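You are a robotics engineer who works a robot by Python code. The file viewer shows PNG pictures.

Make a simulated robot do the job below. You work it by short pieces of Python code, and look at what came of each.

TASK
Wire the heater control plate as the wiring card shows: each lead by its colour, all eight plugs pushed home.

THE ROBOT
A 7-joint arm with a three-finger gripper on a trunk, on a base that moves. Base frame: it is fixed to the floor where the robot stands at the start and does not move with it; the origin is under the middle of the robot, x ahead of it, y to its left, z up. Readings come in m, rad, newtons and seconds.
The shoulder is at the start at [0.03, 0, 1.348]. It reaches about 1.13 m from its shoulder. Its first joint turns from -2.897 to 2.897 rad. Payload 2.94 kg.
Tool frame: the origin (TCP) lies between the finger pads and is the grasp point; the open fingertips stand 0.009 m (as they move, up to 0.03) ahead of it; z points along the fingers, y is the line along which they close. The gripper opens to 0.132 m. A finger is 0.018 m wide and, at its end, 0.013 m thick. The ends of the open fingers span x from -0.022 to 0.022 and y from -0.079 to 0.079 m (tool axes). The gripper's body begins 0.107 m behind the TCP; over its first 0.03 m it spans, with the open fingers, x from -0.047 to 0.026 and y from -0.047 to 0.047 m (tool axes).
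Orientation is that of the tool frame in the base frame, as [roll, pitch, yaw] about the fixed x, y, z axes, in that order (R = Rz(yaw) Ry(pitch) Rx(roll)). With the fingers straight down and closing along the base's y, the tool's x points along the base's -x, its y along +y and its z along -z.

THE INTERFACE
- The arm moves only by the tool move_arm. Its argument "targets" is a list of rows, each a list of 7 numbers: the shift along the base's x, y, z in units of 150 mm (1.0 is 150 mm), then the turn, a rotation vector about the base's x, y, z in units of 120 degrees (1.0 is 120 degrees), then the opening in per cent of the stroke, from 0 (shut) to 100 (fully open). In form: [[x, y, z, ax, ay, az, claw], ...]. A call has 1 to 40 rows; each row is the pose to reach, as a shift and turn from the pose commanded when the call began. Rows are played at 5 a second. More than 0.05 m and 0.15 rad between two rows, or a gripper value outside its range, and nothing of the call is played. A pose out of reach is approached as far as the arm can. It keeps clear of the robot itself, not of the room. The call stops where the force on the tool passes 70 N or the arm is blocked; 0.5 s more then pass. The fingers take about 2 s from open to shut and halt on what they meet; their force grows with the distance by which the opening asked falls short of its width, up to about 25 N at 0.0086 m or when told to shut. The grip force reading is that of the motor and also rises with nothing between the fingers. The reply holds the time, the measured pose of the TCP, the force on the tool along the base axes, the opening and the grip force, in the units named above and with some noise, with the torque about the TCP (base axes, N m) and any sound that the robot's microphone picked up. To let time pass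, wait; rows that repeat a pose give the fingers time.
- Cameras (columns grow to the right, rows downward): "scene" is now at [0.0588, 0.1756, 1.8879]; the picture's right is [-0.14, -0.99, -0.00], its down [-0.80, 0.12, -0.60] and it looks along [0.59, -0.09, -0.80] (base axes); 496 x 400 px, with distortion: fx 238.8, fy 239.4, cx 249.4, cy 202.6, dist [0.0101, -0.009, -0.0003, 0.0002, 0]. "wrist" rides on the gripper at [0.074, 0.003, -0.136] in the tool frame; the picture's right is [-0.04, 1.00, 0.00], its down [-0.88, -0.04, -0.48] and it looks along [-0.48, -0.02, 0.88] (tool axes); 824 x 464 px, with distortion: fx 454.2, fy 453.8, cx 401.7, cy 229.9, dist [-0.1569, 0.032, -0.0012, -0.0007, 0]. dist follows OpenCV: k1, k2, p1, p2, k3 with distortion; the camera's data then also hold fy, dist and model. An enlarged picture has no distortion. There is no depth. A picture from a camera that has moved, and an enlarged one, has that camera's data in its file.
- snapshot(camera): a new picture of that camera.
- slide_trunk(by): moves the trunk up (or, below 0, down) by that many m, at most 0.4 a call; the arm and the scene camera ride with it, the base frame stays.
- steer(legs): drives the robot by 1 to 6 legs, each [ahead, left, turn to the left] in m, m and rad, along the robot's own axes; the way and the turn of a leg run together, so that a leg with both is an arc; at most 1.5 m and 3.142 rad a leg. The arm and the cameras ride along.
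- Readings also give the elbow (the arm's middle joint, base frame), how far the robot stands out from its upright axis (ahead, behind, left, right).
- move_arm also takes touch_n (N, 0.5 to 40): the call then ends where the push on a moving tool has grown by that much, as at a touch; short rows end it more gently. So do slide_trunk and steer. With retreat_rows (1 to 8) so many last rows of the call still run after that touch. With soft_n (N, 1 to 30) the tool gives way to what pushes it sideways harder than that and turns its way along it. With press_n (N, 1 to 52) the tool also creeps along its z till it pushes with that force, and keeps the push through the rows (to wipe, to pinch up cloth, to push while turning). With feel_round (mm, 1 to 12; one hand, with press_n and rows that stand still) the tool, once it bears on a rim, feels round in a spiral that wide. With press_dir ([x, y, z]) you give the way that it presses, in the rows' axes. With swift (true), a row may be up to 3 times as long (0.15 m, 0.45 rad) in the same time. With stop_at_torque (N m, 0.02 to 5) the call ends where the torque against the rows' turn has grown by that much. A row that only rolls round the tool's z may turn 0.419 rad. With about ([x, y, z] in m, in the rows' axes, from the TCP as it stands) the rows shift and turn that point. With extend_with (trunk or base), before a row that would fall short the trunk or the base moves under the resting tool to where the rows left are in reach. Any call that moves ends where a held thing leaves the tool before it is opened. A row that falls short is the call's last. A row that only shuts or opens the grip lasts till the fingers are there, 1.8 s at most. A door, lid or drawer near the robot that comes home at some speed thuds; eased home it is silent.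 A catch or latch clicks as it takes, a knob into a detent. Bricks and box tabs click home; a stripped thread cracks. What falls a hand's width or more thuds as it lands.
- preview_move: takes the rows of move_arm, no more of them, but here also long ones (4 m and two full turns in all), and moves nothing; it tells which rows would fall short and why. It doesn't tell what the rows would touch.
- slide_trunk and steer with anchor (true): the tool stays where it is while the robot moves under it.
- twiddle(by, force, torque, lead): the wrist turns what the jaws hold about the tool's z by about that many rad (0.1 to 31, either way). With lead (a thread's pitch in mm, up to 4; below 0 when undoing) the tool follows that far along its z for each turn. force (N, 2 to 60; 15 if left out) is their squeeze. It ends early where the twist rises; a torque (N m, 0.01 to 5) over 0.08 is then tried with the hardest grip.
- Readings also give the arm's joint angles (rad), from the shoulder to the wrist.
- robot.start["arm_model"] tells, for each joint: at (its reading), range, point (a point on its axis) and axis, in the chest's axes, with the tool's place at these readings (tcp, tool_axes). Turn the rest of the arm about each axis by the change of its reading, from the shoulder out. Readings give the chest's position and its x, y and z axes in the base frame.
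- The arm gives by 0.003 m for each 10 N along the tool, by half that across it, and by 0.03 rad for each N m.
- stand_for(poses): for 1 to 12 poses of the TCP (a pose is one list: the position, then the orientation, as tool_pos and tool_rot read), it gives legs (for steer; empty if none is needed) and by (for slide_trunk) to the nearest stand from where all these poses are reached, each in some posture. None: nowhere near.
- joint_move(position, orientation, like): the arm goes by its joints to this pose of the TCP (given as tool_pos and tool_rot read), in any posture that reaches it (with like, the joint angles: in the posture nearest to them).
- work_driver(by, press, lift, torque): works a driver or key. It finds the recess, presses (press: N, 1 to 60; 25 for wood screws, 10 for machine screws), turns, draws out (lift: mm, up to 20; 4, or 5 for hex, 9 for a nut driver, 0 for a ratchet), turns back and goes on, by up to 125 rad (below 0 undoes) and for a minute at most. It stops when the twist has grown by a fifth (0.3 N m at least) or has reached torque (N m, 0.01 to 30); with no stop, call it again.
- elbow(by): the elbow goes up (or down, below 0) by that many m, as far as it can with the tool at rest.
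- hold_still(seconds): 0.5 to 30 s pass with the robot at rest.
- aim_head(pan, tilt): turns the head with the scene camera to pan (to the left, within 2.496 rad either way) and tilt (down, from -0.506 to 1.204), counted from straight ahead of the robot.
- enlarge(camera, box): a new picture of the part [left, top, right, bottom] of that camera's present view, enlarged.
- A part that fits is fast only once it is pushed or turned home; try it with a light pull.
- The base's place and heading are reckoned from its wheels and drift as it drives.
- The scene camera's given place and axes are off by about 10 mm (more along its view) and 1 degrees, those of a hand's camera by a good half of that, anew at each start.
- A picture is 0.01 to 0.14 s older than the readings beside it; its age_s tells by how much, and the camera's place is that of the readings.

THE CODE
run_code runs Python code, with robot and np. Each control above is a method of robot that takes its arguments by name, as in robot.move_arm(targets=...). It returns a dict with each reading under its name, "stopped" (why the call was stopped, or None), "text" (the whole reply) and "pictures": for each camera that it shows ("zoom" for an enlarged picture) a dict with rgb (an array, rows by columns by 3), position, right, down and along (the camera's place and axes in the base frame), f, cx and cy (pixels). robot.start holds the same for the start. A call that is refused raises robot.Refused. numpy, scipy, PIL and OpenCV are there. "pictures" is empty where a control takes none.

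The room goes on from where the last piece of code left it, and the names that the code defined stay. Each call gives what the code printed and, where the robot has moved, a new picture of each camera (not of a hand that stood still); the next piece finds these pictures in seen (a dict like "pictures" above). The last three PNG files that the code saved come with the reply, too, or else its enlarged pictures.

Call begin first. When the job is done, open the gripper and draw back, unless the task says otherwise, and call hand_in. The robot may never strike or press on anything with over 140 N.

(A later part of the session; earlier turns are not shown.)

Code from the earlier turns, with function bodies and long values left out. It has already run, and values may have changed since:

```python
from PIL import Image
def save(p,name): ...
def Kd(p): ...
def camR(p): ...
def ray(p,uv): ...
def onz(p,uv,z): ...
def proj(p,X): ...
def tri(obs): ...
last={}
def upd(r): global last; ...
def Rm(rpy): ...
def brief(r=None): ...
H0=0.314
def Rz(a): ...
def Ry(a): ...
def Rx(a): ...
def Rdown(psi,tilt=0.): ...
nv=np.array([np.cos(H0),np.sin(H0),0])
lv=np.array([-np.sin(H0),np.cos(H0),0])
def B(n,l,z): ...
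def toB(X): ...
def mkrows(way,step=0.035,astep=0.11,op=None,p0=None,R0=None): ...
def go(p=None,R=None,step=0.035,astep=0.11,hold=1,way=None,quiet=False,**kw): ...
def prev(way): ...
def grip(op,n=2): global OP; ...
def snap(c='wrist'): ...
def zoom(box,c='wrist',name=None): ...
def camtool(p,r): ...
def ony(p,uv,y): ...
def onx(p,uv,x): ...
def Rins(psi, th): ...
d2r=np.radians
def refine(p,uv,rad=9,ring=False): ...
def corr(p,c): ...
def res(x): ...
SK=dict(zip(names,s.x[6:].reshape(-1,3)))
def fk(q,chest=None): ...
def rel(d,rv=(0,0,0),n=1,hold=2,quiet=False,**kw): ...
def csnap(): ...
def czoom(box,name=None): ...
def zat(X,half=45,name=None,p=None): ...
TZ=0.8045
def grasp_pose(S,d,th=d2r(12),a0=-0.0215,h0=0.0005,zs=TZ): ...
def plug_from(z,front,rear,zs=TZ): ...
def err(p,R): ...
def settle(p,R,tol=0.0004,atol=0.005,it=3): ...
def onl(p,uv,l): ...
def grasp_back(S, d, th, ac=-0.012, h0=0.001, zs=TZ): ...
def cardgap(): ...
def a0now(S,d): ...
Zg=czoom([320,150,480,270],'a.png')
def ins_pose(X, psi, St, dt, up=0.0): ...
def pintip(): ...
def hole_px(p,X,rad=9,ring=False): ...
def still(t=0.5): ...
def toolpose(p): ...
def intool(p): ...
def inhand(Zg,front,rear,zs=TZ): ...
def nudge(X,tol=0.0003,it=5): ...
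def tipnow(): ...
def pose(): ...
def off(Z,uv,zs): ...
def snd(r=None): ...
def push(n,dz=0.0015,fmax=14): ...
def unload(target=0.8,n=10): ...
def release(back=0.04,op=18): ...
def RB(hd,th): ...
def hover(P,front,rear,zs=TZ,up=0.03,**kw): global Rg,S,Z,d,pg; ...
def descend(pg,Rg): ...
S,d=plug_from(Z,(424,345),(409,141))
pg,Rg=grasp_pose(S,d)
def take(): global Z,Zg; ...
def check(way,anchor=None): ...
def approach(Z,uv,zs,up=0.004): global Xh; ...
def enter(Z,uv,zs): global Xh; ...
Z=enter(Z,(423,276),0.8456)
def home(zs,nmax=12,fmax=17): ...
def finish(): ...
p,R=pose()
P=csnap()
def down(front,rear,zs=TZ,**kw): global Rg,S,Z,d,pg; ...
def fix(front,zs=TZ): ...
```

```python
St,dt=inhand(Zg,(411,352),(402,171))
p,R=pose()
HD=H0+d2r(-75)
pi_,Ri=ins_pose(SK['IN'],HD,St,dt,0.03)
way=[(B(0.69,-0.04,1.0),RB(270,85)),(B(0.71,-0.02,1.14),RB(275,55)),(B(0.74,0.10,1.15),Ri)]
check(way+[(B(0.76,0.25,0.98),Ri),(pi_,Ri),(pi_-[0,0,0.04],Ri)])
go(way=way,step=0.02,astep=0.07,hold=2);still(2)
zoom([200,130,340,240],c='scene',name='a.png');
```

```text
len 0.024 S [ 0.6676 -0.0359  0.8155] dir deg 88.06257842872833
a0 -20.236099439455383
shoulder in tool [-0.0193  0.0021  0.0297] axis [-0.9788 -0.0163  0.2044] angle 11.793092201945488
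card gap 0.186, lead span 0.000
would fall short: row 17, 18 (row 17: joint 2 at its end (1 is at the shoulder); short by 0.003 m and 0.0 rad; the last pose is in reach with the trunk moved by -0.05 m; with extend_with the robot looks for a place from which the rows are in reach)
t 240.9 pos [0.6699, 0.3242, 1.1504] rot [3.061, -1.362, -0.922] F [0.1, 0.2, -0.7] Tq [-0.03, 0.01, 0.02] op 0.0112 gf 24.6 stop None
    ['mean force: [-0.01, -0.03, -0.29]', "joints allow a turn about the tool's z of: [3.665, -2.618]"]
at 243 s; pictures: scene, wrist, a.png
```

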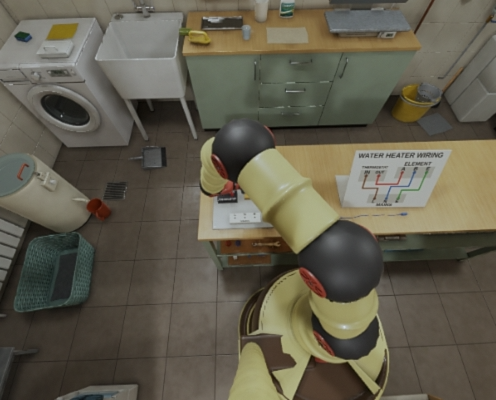

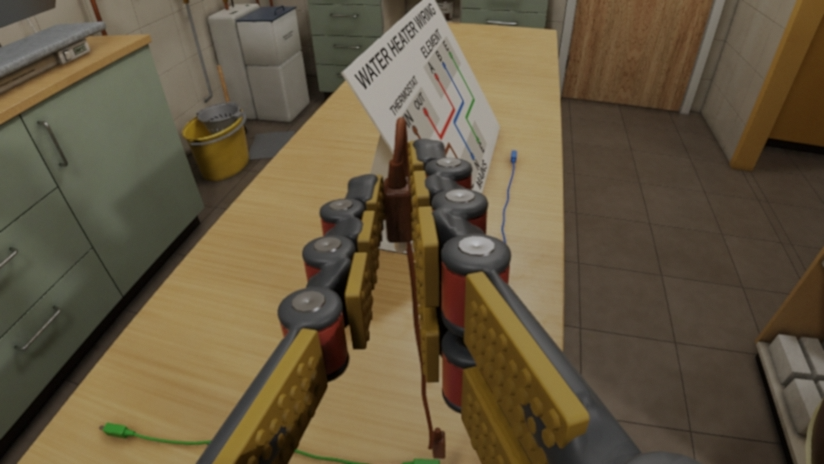

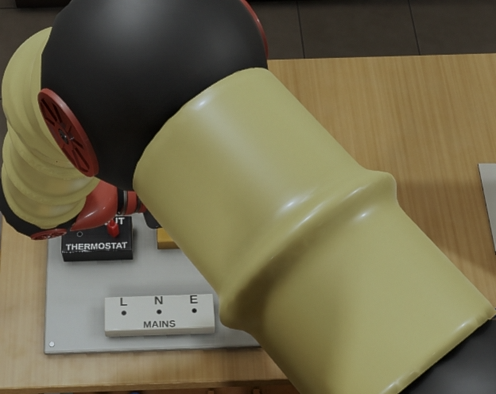

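```python
upd(robot.slide_trunk(by=-0.10,anchor=True));brief();still(1.5)
P=csnap();Z=czoom([390,400,490,464],'a.png')
for zz in (0.83,0.86,0.89,0.92): print(toB(onz(P,(437,441),zz)), np.linalg.norm(onz(P,(437,441),zz)-P['position']))
print(Z['f'],toB(pintip()))
```

```text
t 250.3 pos [0.6701, 0.3238, 1.1505] rot [3.061, -1.362, -0.922] F [0.1, -0.1, -0.6] Tq [0.02, 0.01, -0.01] op 0.0112 gf 24.1 stop None
    ['out of reach, approached as far as the arm can: row 1']
[0.7307 0.0253 0.83  ] 0.46198297028855795
[0.7285 0.0388 0.86  ] 0.42899069776168425
[0.7263 0.0524 0.89  ] 0.39599842523481055
[0.7242 0.0659 0.92  ] 0.3630061527079369
2873.9 [0.7424 0.0747 1.1168]
at 253 s; pictures: scene, wrist, a.png
```

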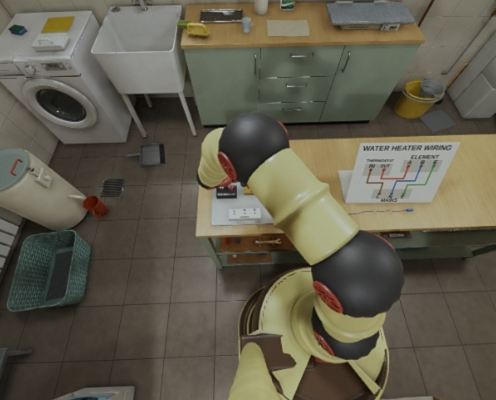

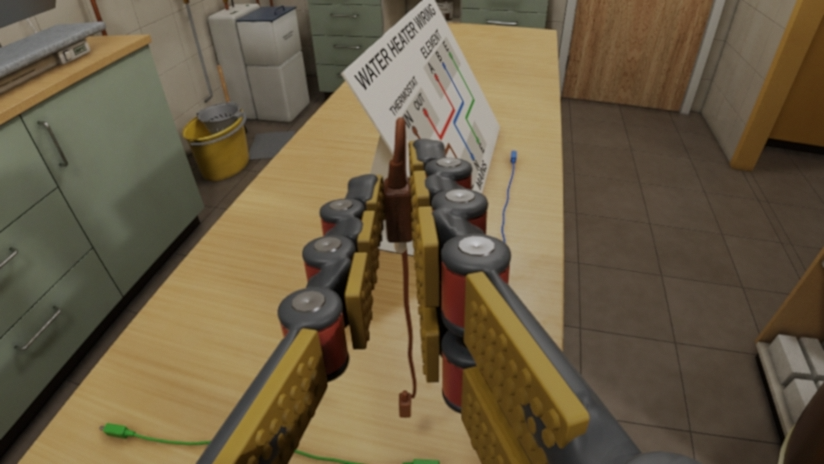

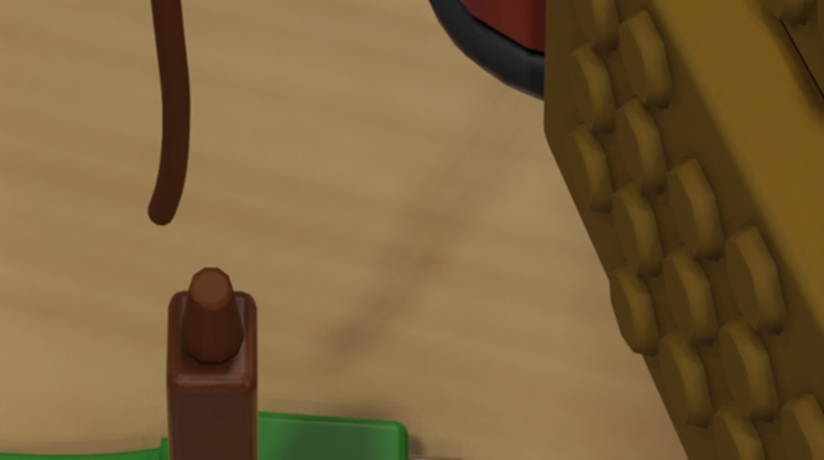

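```python
still(10)
ims=[]
for i in range(4):
    ims.append(snap()['rgb'][250:464,300:520]);still(0.5)
Image.fromarray(np.hstack(ims)).save('a.png')
```

```text
at 269 s; pictures: scene, wrist, a.png
```

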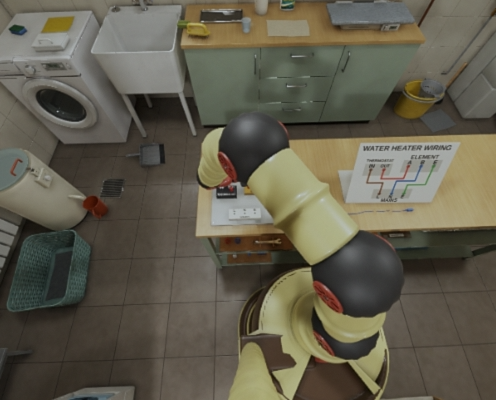

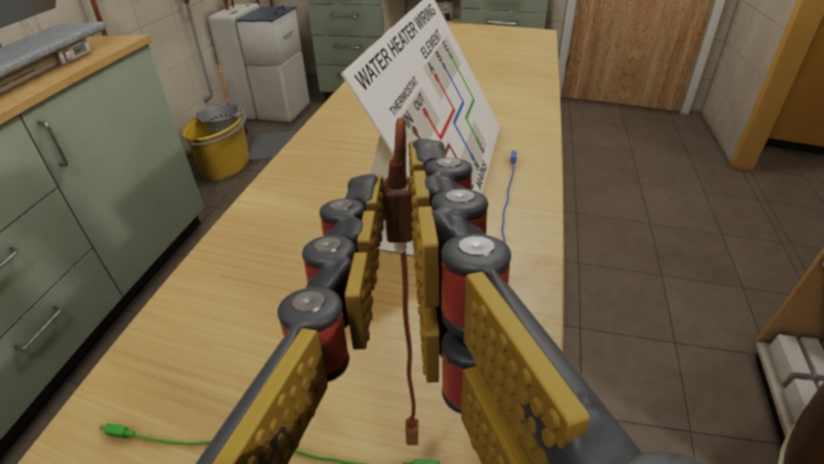

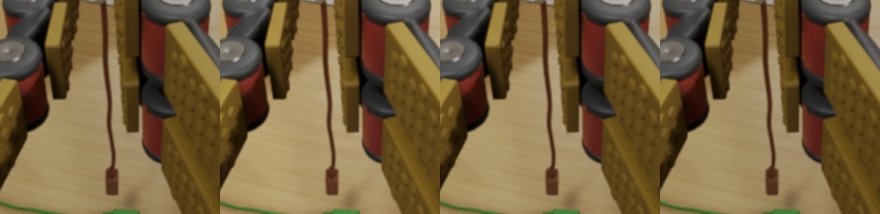

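```python
def at(X): return X-Ri@(St+0.010*dt)
way=[(at(B(0.758,0.14,1.117)),Ri)]
go(way=way,step=0.004,hold=0,quiet=True);still(6);save(snap(),'a.png')
way=[(at(B(0.758,0.145,1.065)),Ri),(at(B(0.76,0.21,1.03)),Ri)]
go(way=way,step=0.006,hold=2);save(snap(),'b.png')
```

```text
t 283.3 pos [0.6461, 0.457, 1.0638] rot [3.058, -1.364, -0.912] F [-0.2, -0.4, -0.5] Tq [-0.01, 0.04, 0.0] op 0.0112 gf 25.4 stop None
    ['mean force: [-0.42, -0.14, 0.26]', "joints allow a turn about the tool's z of: [3.665, -2.443]"]
at 283 s; pictures: scene, wrist, a.png, b.png
```

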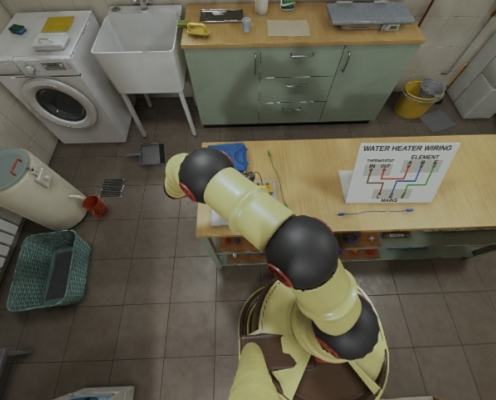

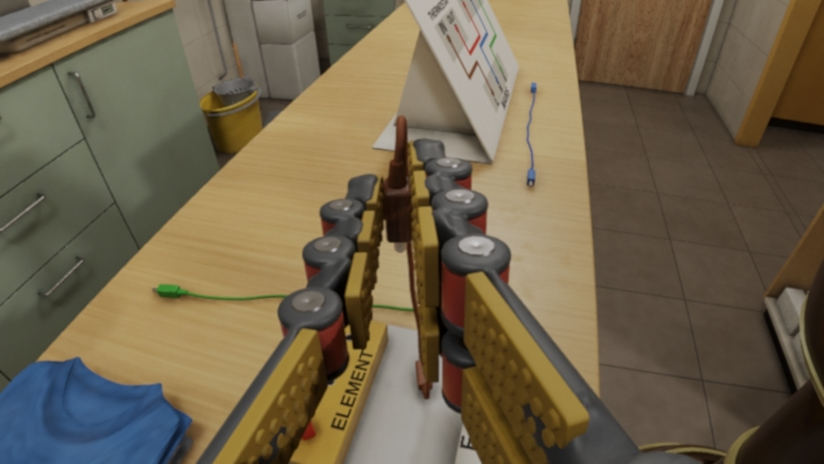

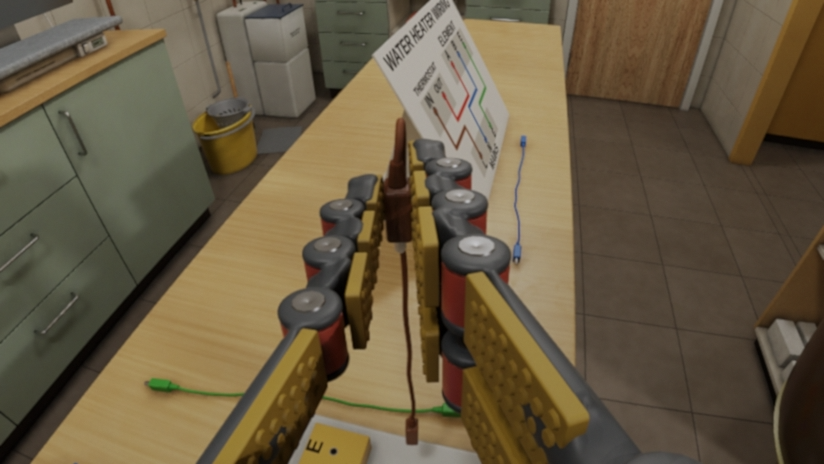

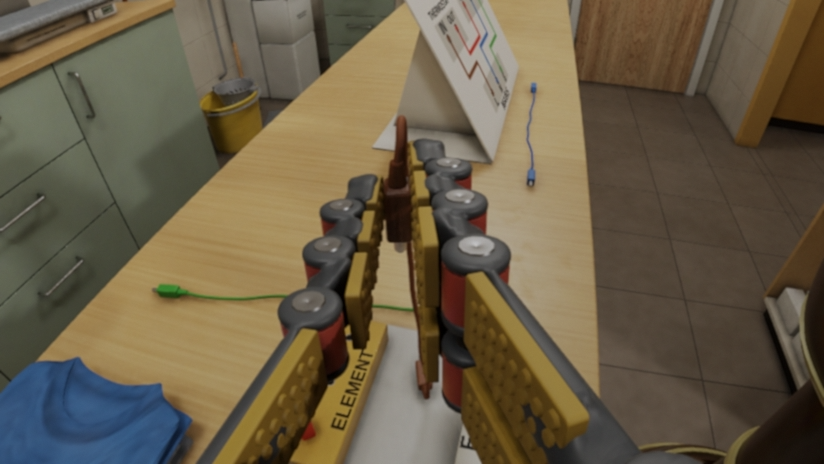

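```python
way=[(at(B(0.762,0.28,0.975)),Ri),(at(B(0.778,0.345,0.92)),Ri)]
check(way+[(pi_,Ri),(pi_-[0,0,0.04],Ri)])
go(way=way,step=0.008,hold=1);save(snap(),'b.png')
go(pi_,Ri,step=0.006,hold=3);print(last['joint angles'])
Z=czoom([330,190,470,330],'a.png');print('pin',proj(Z,pintip()),'hole',proj(Z,SK['IN']))
```

```text
card gap 0.606, lead span 0.000
every row is in reach
t 288.5 pos [0.6203, 0.5924, 0.9561] rot [3.055, -1.36, -0.911] F [-0.1, 1.0, -0.2] Tq [0.03, 0.0, -0.02] op 0.0112 gf 25.0 stop None
    ["joints allow a turn about the tool's z of: [3.665, -2.443]"]
t 292.0 pos [0.6606, 0.6136, 0.9095] rot [3.042, -1.361, -0.899] F [-1.2, 0.3, 0.0] Tq [-0.01, 0.01, 0.01] op 0.0112 gf 25.0 stop None
    ['mean force: [0.08, -0.02, 0.17]', "joints allow a turn about the tool's z of: [3.84, -2.269]"]
[-0.843, 1.597, 0.241, 0.426, -1.011, 1.859, -0.744]
pin [413.8832 198.5778] hole [424.6098 339.4105]
at 292 s; pictures: scene, wrist, b.png, a.png
```

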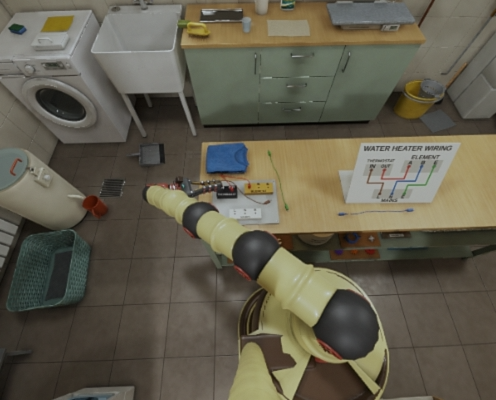

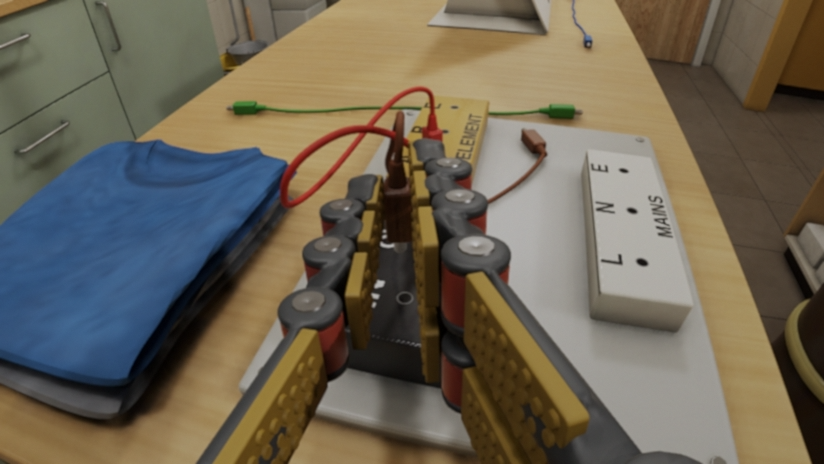

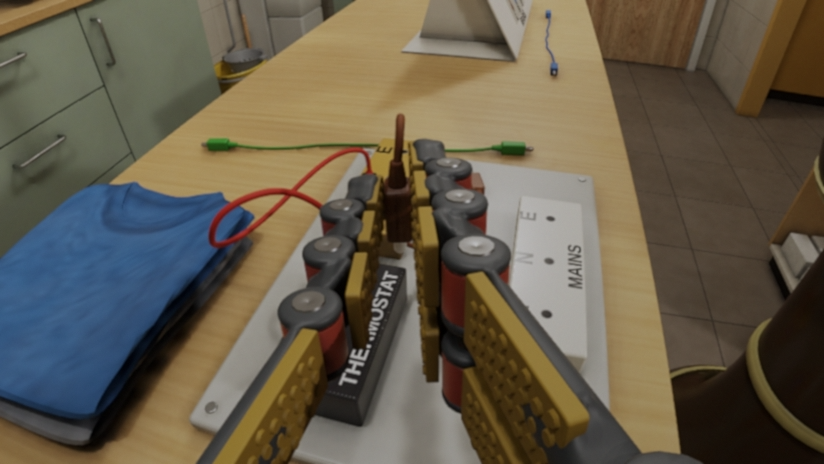

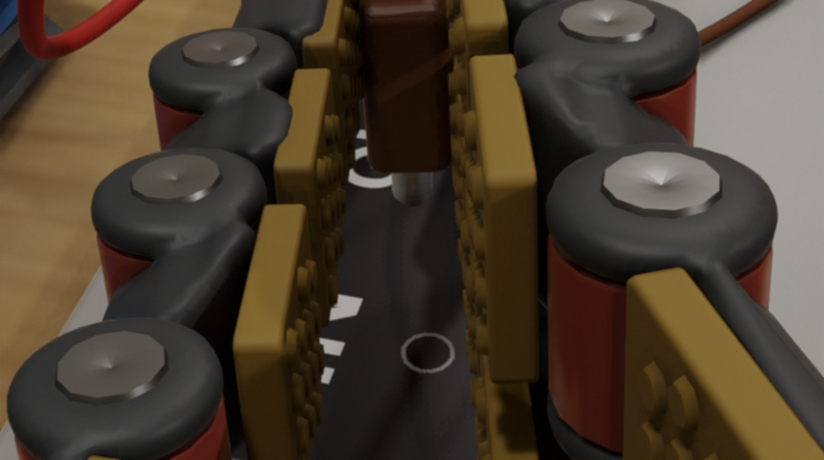

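```python
Xh=onz(Z,(428,352),0.846);print(toB(Xh))
upd(robot.slide_trunk(by=-0.05,anchor=True));brief();still();print(last['joint angles'])
Z=czoom([330,190,470,330],'a.png');print('pin',proj(Z,pintip()),'hole',proj(Z,Xh))
```

```text
[0.8222 0.3563 0.846 ]
t 294.0 pos [0.6602, 0.6139, 0.9127] rot [3.042, -1.361, -0.901] F [-0.4, -0.2, -0.4] Tq [-0.06, 0.01, 0.01] op 0.0112 gf 25.0 stop None
    ['out of reach, approached as far as the arm can: row 1']
[-0.843, 1.587, 0.243, 0.438, -1.009, 1.857, -0.74]
pin [413.9806 198.5929] hole [431.4243 355.1185]
at 294 s; pictures: scene, wrist, a.png
```

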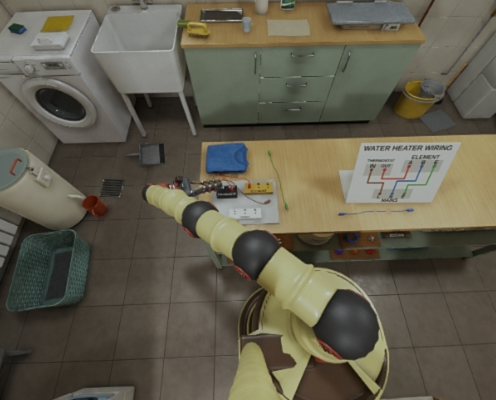

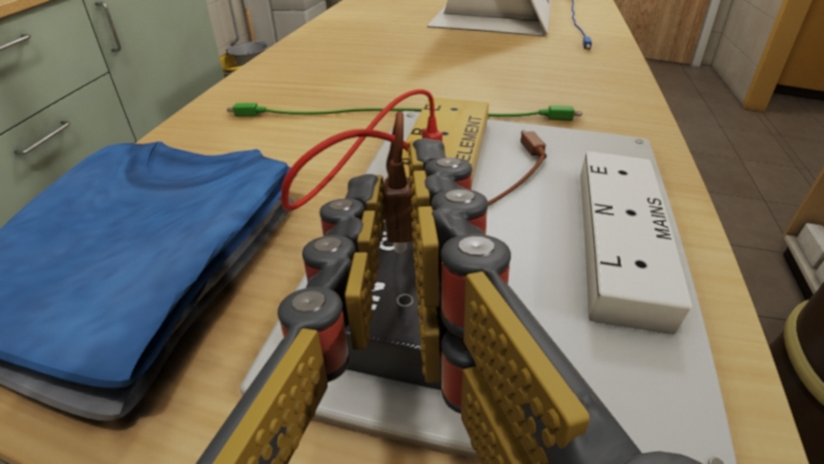

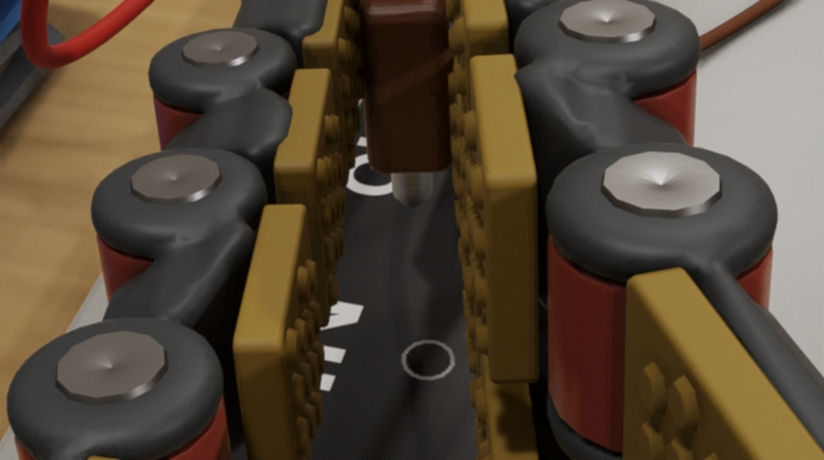

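```python
print(last['text'])
for hd in(-75,-60,-55):
    p2,R2=ins_pose(Xh,H0+d2r(hd),St,dt,0.03)
    prev([(p2,R2),(p2-[0,0,0.06],R2)])
```

```text
time_s: 294.5
tool_pos: [0.6602, 0.6139, 0.9128]
tool_rot: [3.042, -1.361, -0.901]
ft_force: [0.4, -1.0, 0.1]
mean force: [-0.17, -0.08, 0.25]
wrist_torque: [0.04, 0.0, 0.0]
opening: 0.0112
grasp_force: 25.2
joint angles: [-0.843, 1.587, 0.243, 0.438, -1.009, 1.857, -0.74]
elbow: [0.3809, 0.5146, 1.2077]
trunk travel left (down, up): [-0.371, 0.169]
robot x, y, heading: [0.1793, 0.1142, 0.314]
stands out: [0.638, 0.3, 0.636, 0.27]
chest position: [0.1832, 0.1203, 1.306]
chest axes: [[0.9505, 0.3107, -0.0051], [-0.3108, 0.9505, -0.0056], [0.0031, 0.0069, 1.0]]
head pan, tilt: [-0.051, 1.098]
would fall short: row 3 (row 3: joint 2 at its end (1 is at the shoulder); short by 0.009 m and 0.0 rad; the last pose is in reach with the trunk moved by -0.05 m; with extend_with the robot looks for a place from which the rows are in reach)
every row is in reach
every row is in reach
at 294 s; pictures: scene, wrist
```

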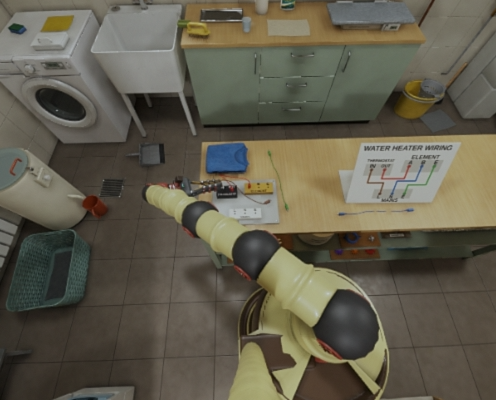

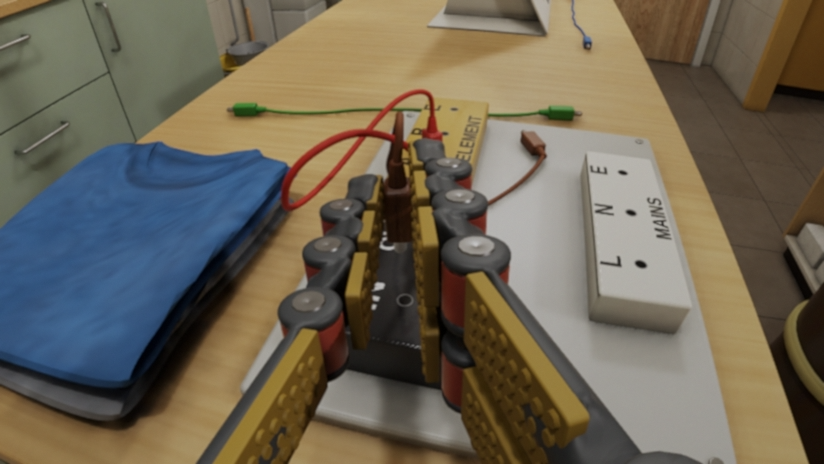

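```python
HD=H0+d2r(-58)
pi_,Ri=ins_pose(Xh,HD,St,dt,0.02)
go(pi_,Ri,step=0.006,astep=0.03,hold=3);print(last['joint angles'])
Z=czoom([330,190,470,330],'a.png');print('pin',proj(Z,pintip()),'hole',proj(Z,Xh))
```

```text
t 297.3 pos [0.6515, 0.6099, 0.901] rot [3.049, -1.362, -0.611] F [0.1, 0.2, 0.1] Tq [0.01, -0.01, 0.03] op 0.0112 gf 24.2 stop None
    ['mean force: [0.11, 0.25, -0.25]', "joints allow a turn about the tool's z of: [3.665, -2.443]"]
[-0.901, 1.299, 0.506, 0.721, -1.168, 1.595, -0.586]
pin [413.9433 198.3487] hole [409.0363 301.2023]
at 297 s; pictures: scene, wrist, a.png
```

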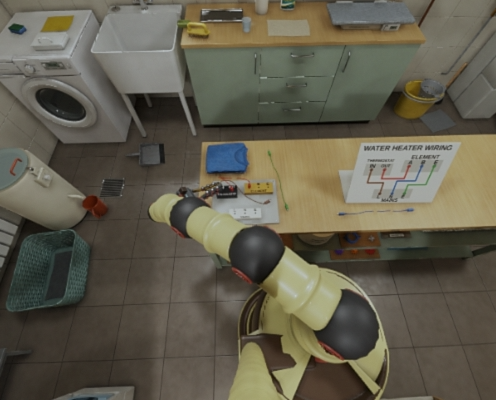

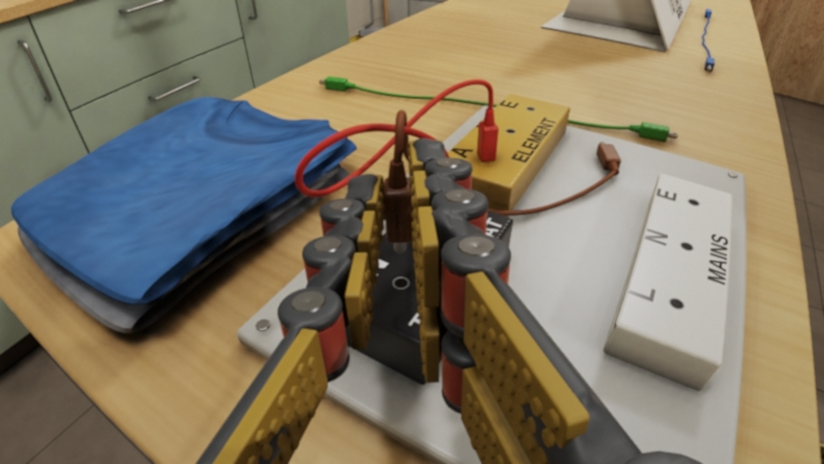

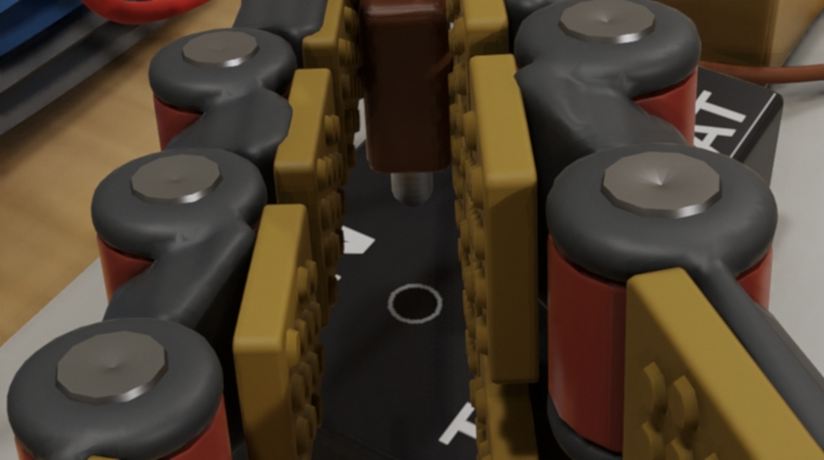

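```python
Z=approach(Z,(415,303),0.8458)
```

```text
hole-pin: ahead 0.70 left 0.58 down 20.79
pin [415.1424 205.5228] hole [417.7516 249.6042] F [0.15, -0.19, -0.07]
at 299 s; pictures: scene, wrist, a.png
```

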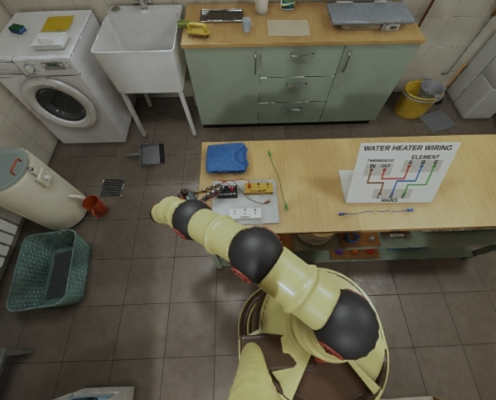

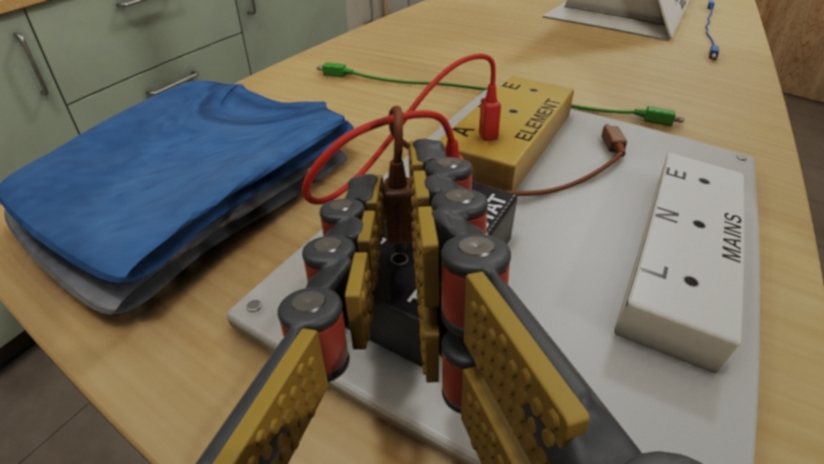

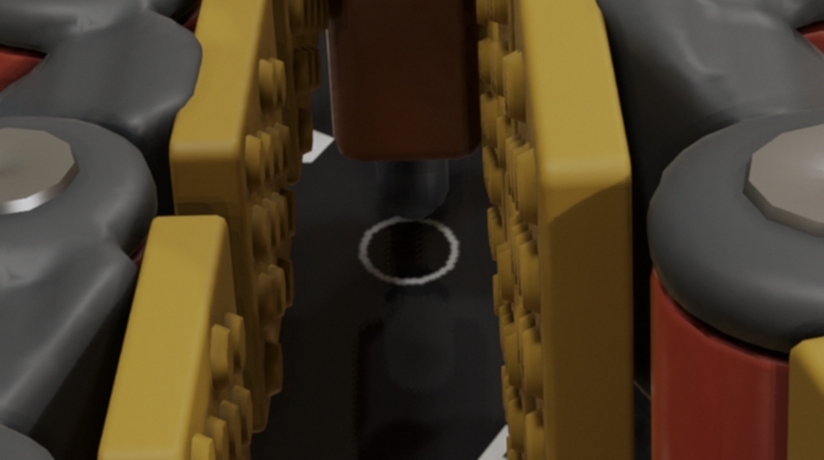

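```python
Z=enter(Z,(411,250),0.8458)
```

```text
hole-pin: ahead -0.50 left 0.49 down 4.16
touch True depth 1.63 [0.58, -1.12, -0.26]
pin [415.3492 205.554 ] hole [398.9792 188.2138]
at 303 s; pictures: scene, wrist, a.png
```

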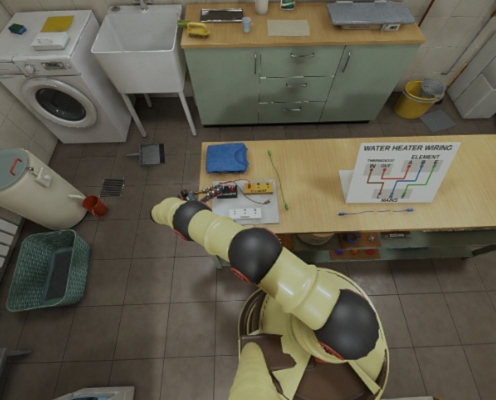

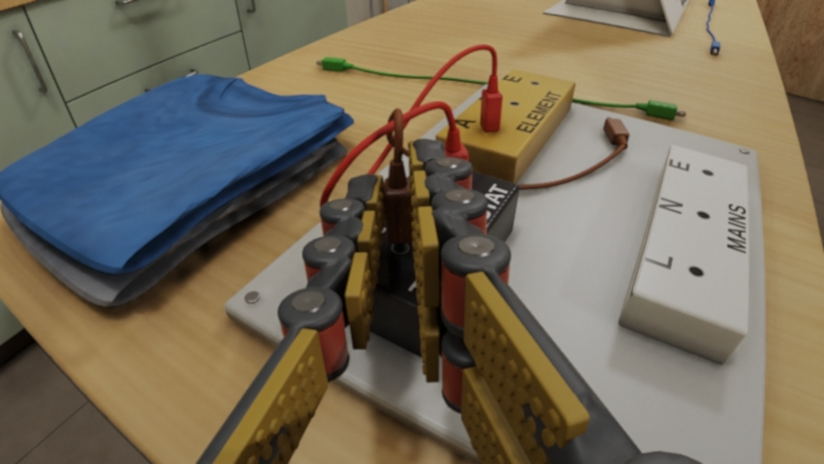

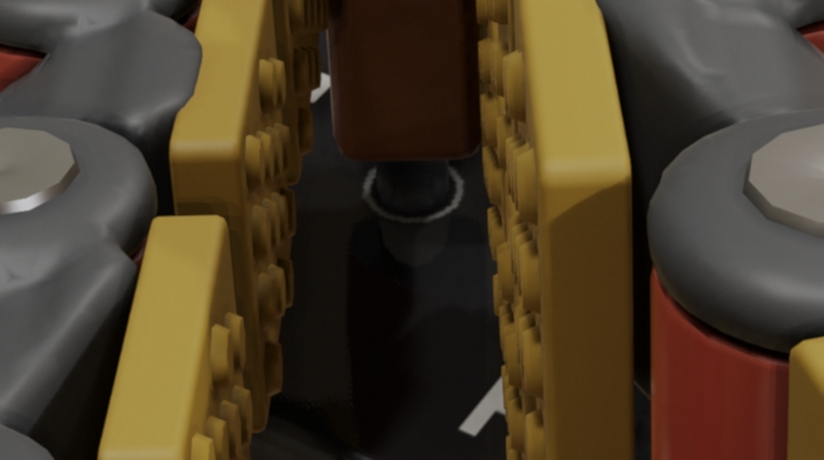

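```python
print(home(0.8458))
```

```text
depth 2.6 F [ 0.08 -1.45  3.16] Tq [-0.1, 0.0, -0.04] None []
depth 2.7 F [-2.91 -2.08  4.73] Tq [-0.17, 0.0, -0.09] None []
depth 3.7 F [-1.6  -0.84  7.  ] Tq [-0.13, -0.09, -0.05] None []
depth 4.0 F [-1.62 -0.95  7.56] Tq [-0.17, -0.12, -0.04] None []
depth 6.4 F [-1.52 -0.83  9.83] Tq [-0.22, -0.19, -0.03] None []
depth 7.3 F [ 0.16 -0.6   7.16] Tq [-0.14, -0.14, 0.04] None []
depth 8.9 F [-0.63 -0.44  8.09] Tq [-0.15, -0.15, -0.02] None ['heard: snap']
depth 9.9 F [-1.35 -0.32  9.51] Tq [-0.2, -0.15, -0.01] None []
depth 9.2 F [-1.49 -1.92 13.97] Tq [-0.35, -0.2, -0.03] None []
True
at 314 s; pictures: scene, wrist, a.png
```

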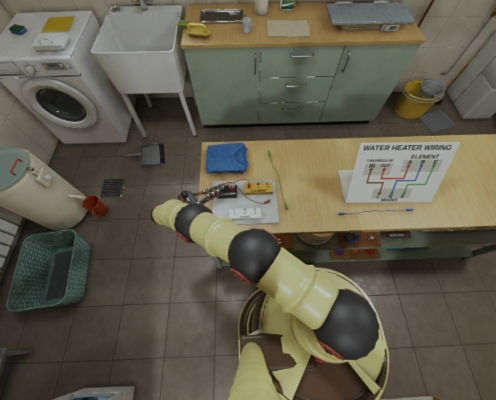

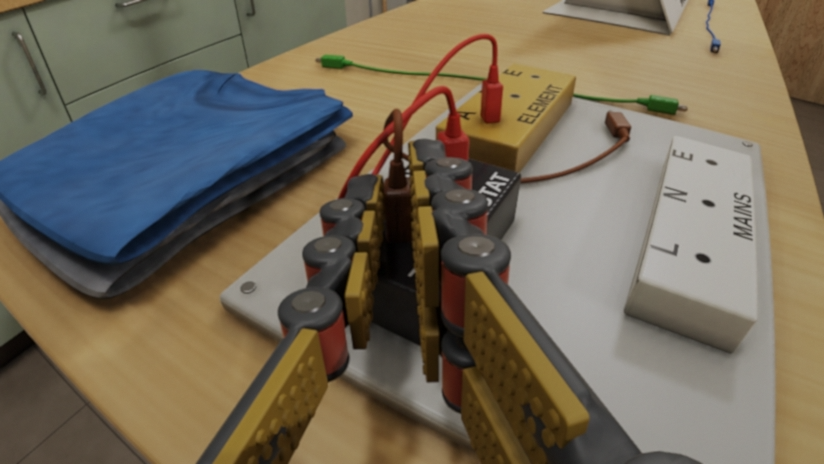

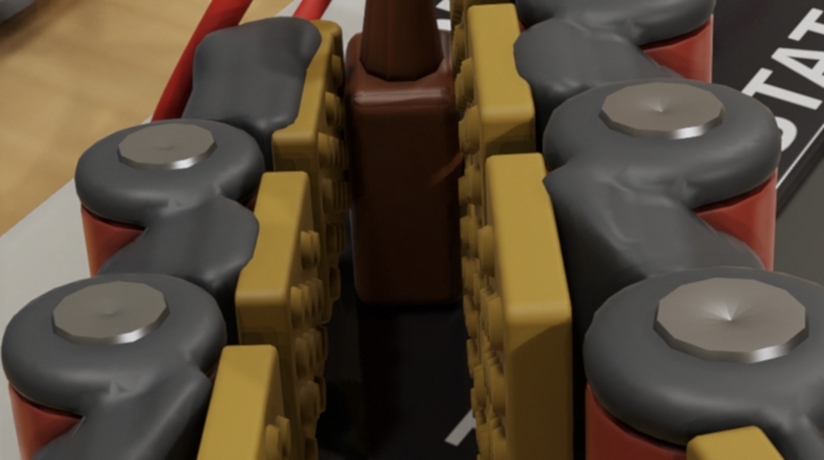

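```python
def finish():
    unload(-1.0)
    release()
    czoom([330,110,490,260],'a.png')
finish()
```

```text
tip z 0.8363 F [1.23, 0.04, 3.41] []
tip z 0.8361 F [1.96, 1.88, 0.5] []
tip z 0.8364 F [0.81, 1.9, -2.32] []
t 318.4 pos [0.6522, 0.6088, 0.8717] rot [3.051, -1.364, -0.611] F [-0.5, 0.6, -0.2] Tq [0.01, -0.01, 0.01] op 0.0239 gf 0.0 stop None
    ['mean force: [-0.09, 0.38, -0.79]', "joints allow a turn about the tool's z of: [3.665, -2.443]"]
t 320.7 pos [0.6214, 0.6348, 0.8842] rot [3.049, -1.362, -0.611] F [0.0, -0.9, 1.1] Tq [0.0, 0.0, 0.01] op 0.0239 gf 0.0 stop None
    ['mean force: [-0.12, -0.08, -0.32]', "joints allow a turn about the tool's z of: [3.665, -2.443]"]
at 321 s; pictures: scene, wrist, a.png
```

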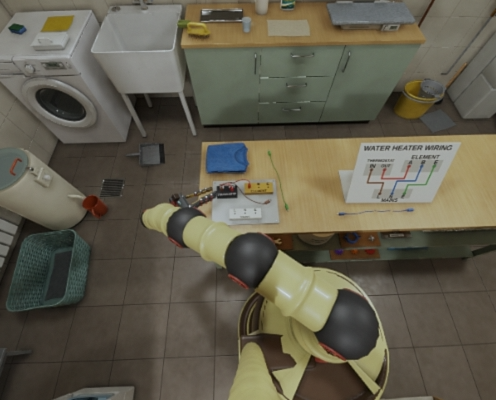

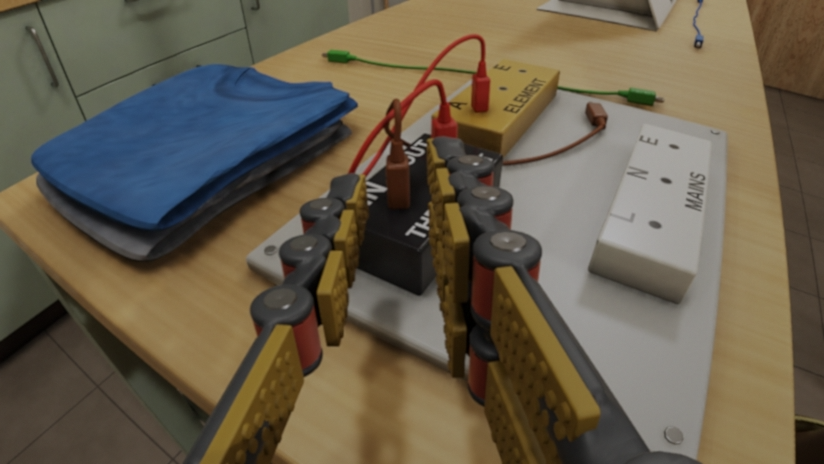

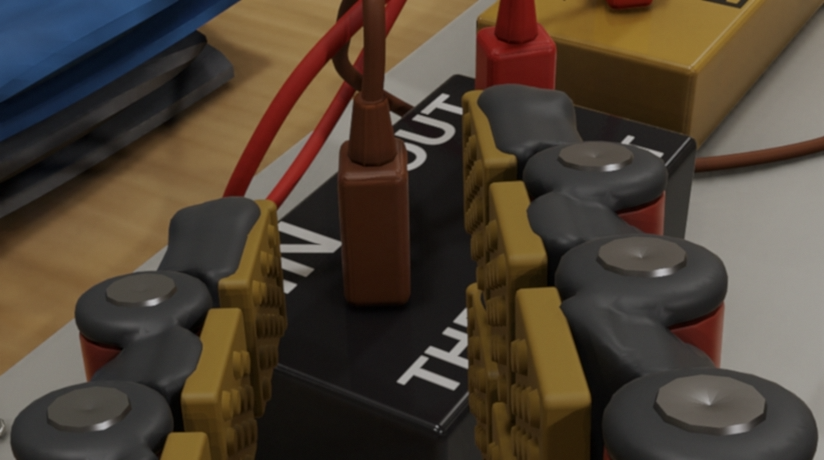

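```python
p,R=pose()
go(way=[(B(0.77,0.40,0.99),R),(B(0.76,0.28,1.03),RB(-85,70))],astep=0.1,hold=3)
P=csnap();Za=zat(B(0.84,0.29,0.85),half=110,name='a.png')
go(way=[(B(0.74,0.18,1.02),RB(-170,90)),(B(0.77,0.20,0.99),RB(110,90))],astep=0.12,hold=3);print(last['joint angles'])
P=csnap()
```

```text
t 324.6 pos [0.6334, 0.499, 1.0298] rot [3.141, -0.351, -1.171] F [0.2, 0.5, 0.4] Tq [0.02, -0.03, 0.02] op 0.0239 gf 0.0 stop None
    ['mean force: [-0.27, -0.44, 0.13]', "joints allow a turn about the tool's z of: [3.84, -2.094]"]
t 330.9 pos [0.6709, 0.4282, 0.9874] rot [-3.141, 0.004, 2.232] F [0.2, 0.4, 0.2] Tq [0.0, -0.01, 0.02] op 0.0239 gf 0.1 stop None
    ['mean force: [-0.02, -0.03, 0.02]', "joints allow a turn about the tool's z of: [1.396, -4.363]"]
[-0.271, 0.309, 0.787, 1.457, -0.005, 0.583, 1.499]
at 331 s; pictures: scene, wrist, a.png
```

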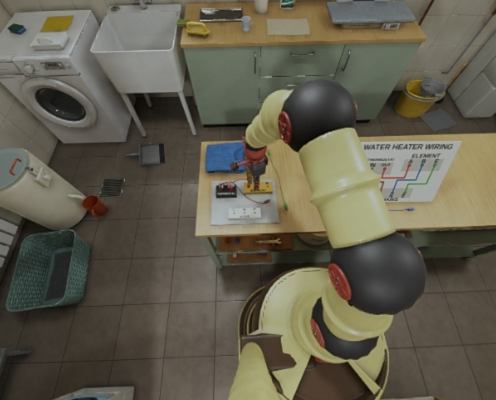

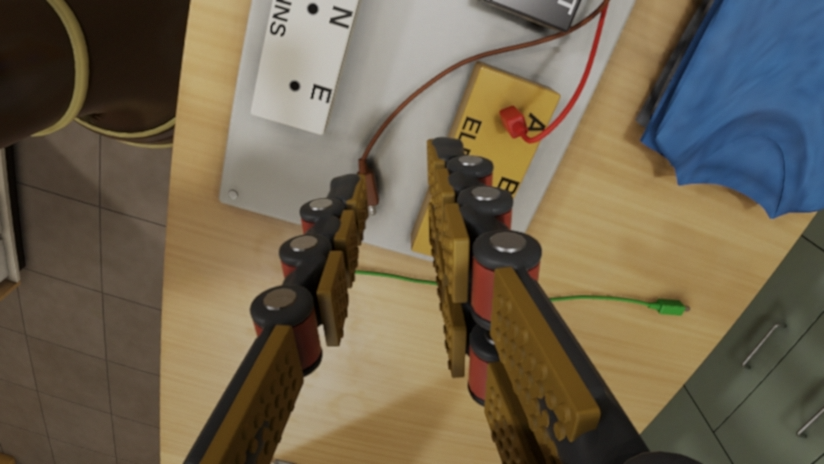

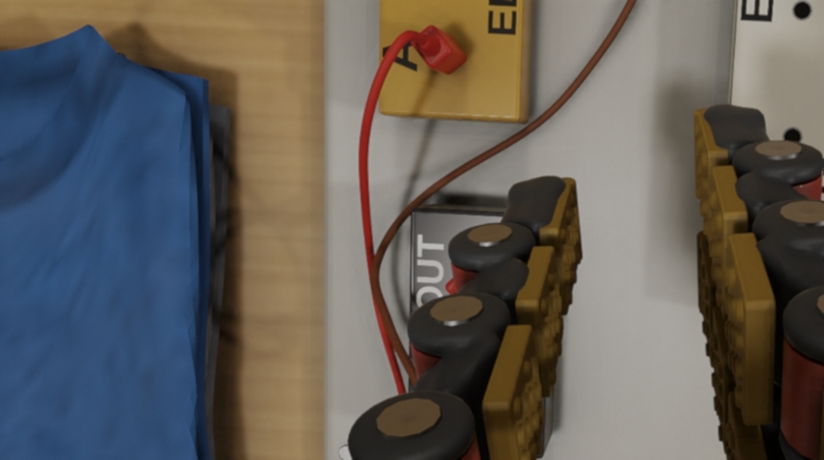

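```python
go(B(0.80,0.14,0.97),RB(85,50),hold=3)
Pq=csnap();zat(B(0.85,0.30,0.85),half=85,name='a.png');
zoom([200,160,280,225],c='scene',name='b.png');
```

```text
t 333.2 pos [0.7179, 0.3789, 0.9713] rot [3.129, -0.7, 1.807] F [0.0, 0.0, 0.0] Tq [0.0, 0.02, 0.01] op 0.0239 gf 0.1 stop None
    ['mean force: [0.08, -0.16, 0.01]', "joints allow a turn about the tool's z of: [2.443, -3.84]"]
at 333 s; pictures: scene, wrist, a.png, b.png
```

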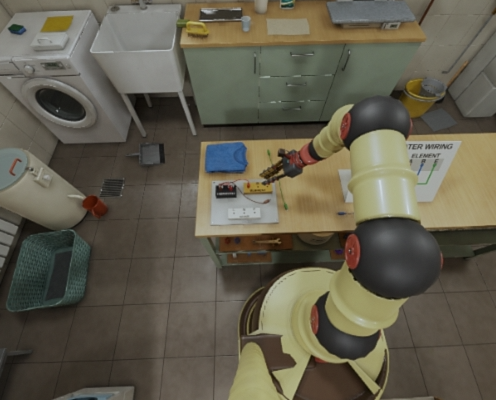

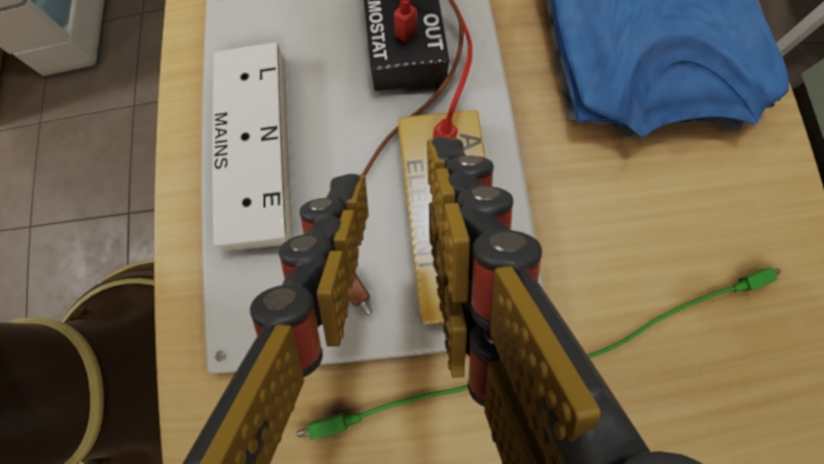

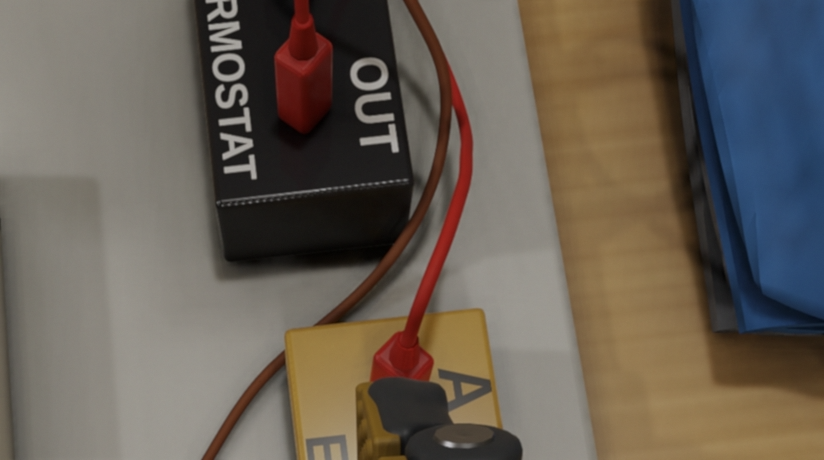

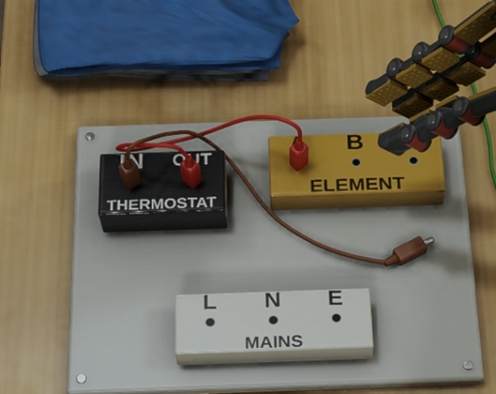

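```python
print(tri([(P,(374,210)),(Pq,(367,309))]))
print('screw',tri([(P,(233,195)),(Pq,(221,356))]))
print('elem corner',toB(onz(Pq,(422,325),0.84)),toB(onz(Pq,(399,118),0.84)))
PZ=0.8095
tipb=onz(Pq,(369,313),PZ+.0055);rear=onz(P,(364,161),PZ+.0055);tipa=onz(P,(374,214),PZ+.0055);print(toB(tipb),toB(tipa),toB(rear))
d=tipa-rear;d/=np.linalg.norm(d);S=tipa-0.010*d;print(np.degrees(np.arctan2(d@lv,d@nv)))
pg,Rg=grasp_pose(S,d,zs=PZ)
go(way=[(B(0.76,0.14,0.97),Rg),(pg+[0,0,0.045],Rg)],step=0.02,astep=0.08,hold=3)
Z=zat(S-d*0.012,half=50,name='a.png');print('pred',proj(Z,S+[0,0,.0055]),proj(Z,S+[0,0,.0055]-d*0.024))
```

```text
(array([0.6983, 0.3535, 0.8161]), [0.0009, 0.0009])
screw (array([0.6032, 0.3   , 0.8119]), [0.0002, 0.0002])
elem corner [0.8076 0.1051 0.84  ] [0.81   0.2442 0.84  ]
[0.7734 0.1175 0.815 ] [0.7751 0.117  0.815 ] [0.7569 0.156  0.815 ]
-64.91818447512209
t 337.7 pos [0.6742, 0.3761, 0.8837] rot [3.14, 0.215, 2.324] F [0.5, 0.6, -0.8] Tq [-0.02, -0.02, 0.0] op 0.0239 gf 0.1 stop None
    ['mean force: [0.12, 0.05, -0.12]', "joints allow a turn about the tool's z of: [1.222, -5.236]"]
pred [418.9619 354.3431] [406.4899 156.7392]
at 338 s; pictures: scene, wrist, a.png
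```

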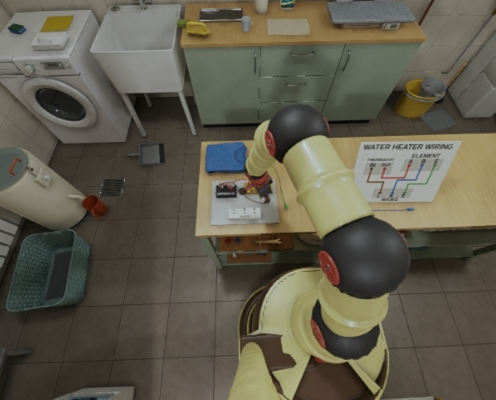

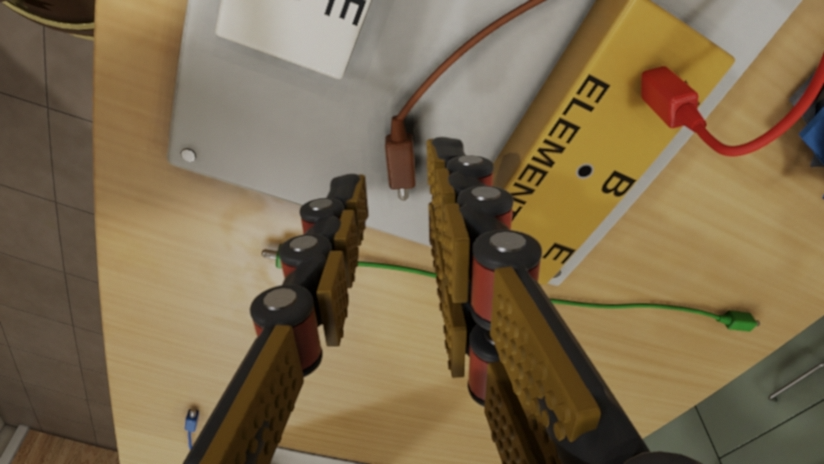

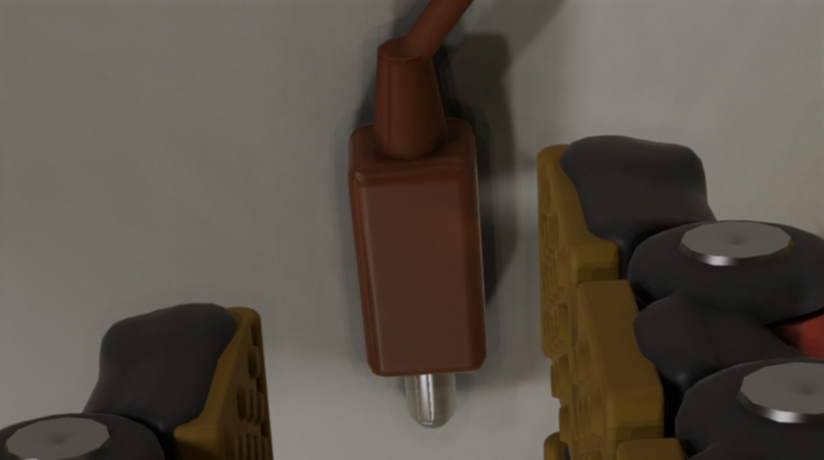

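```python
PZ=0.810
down((428,373),(411,172),zs=PZ)
```

```text
len 0.0247 S [0.7724 0.1248 0.821 ] dir deg -63.76776233546652
settled [-0.3037 -0.8329  0.4773] [-0.0824 -0.1657 -0.3941]
touch True d [ 0.3083 -1.1605  5.7791]
at 342 s; pictures: scene, wrist, a.png
```

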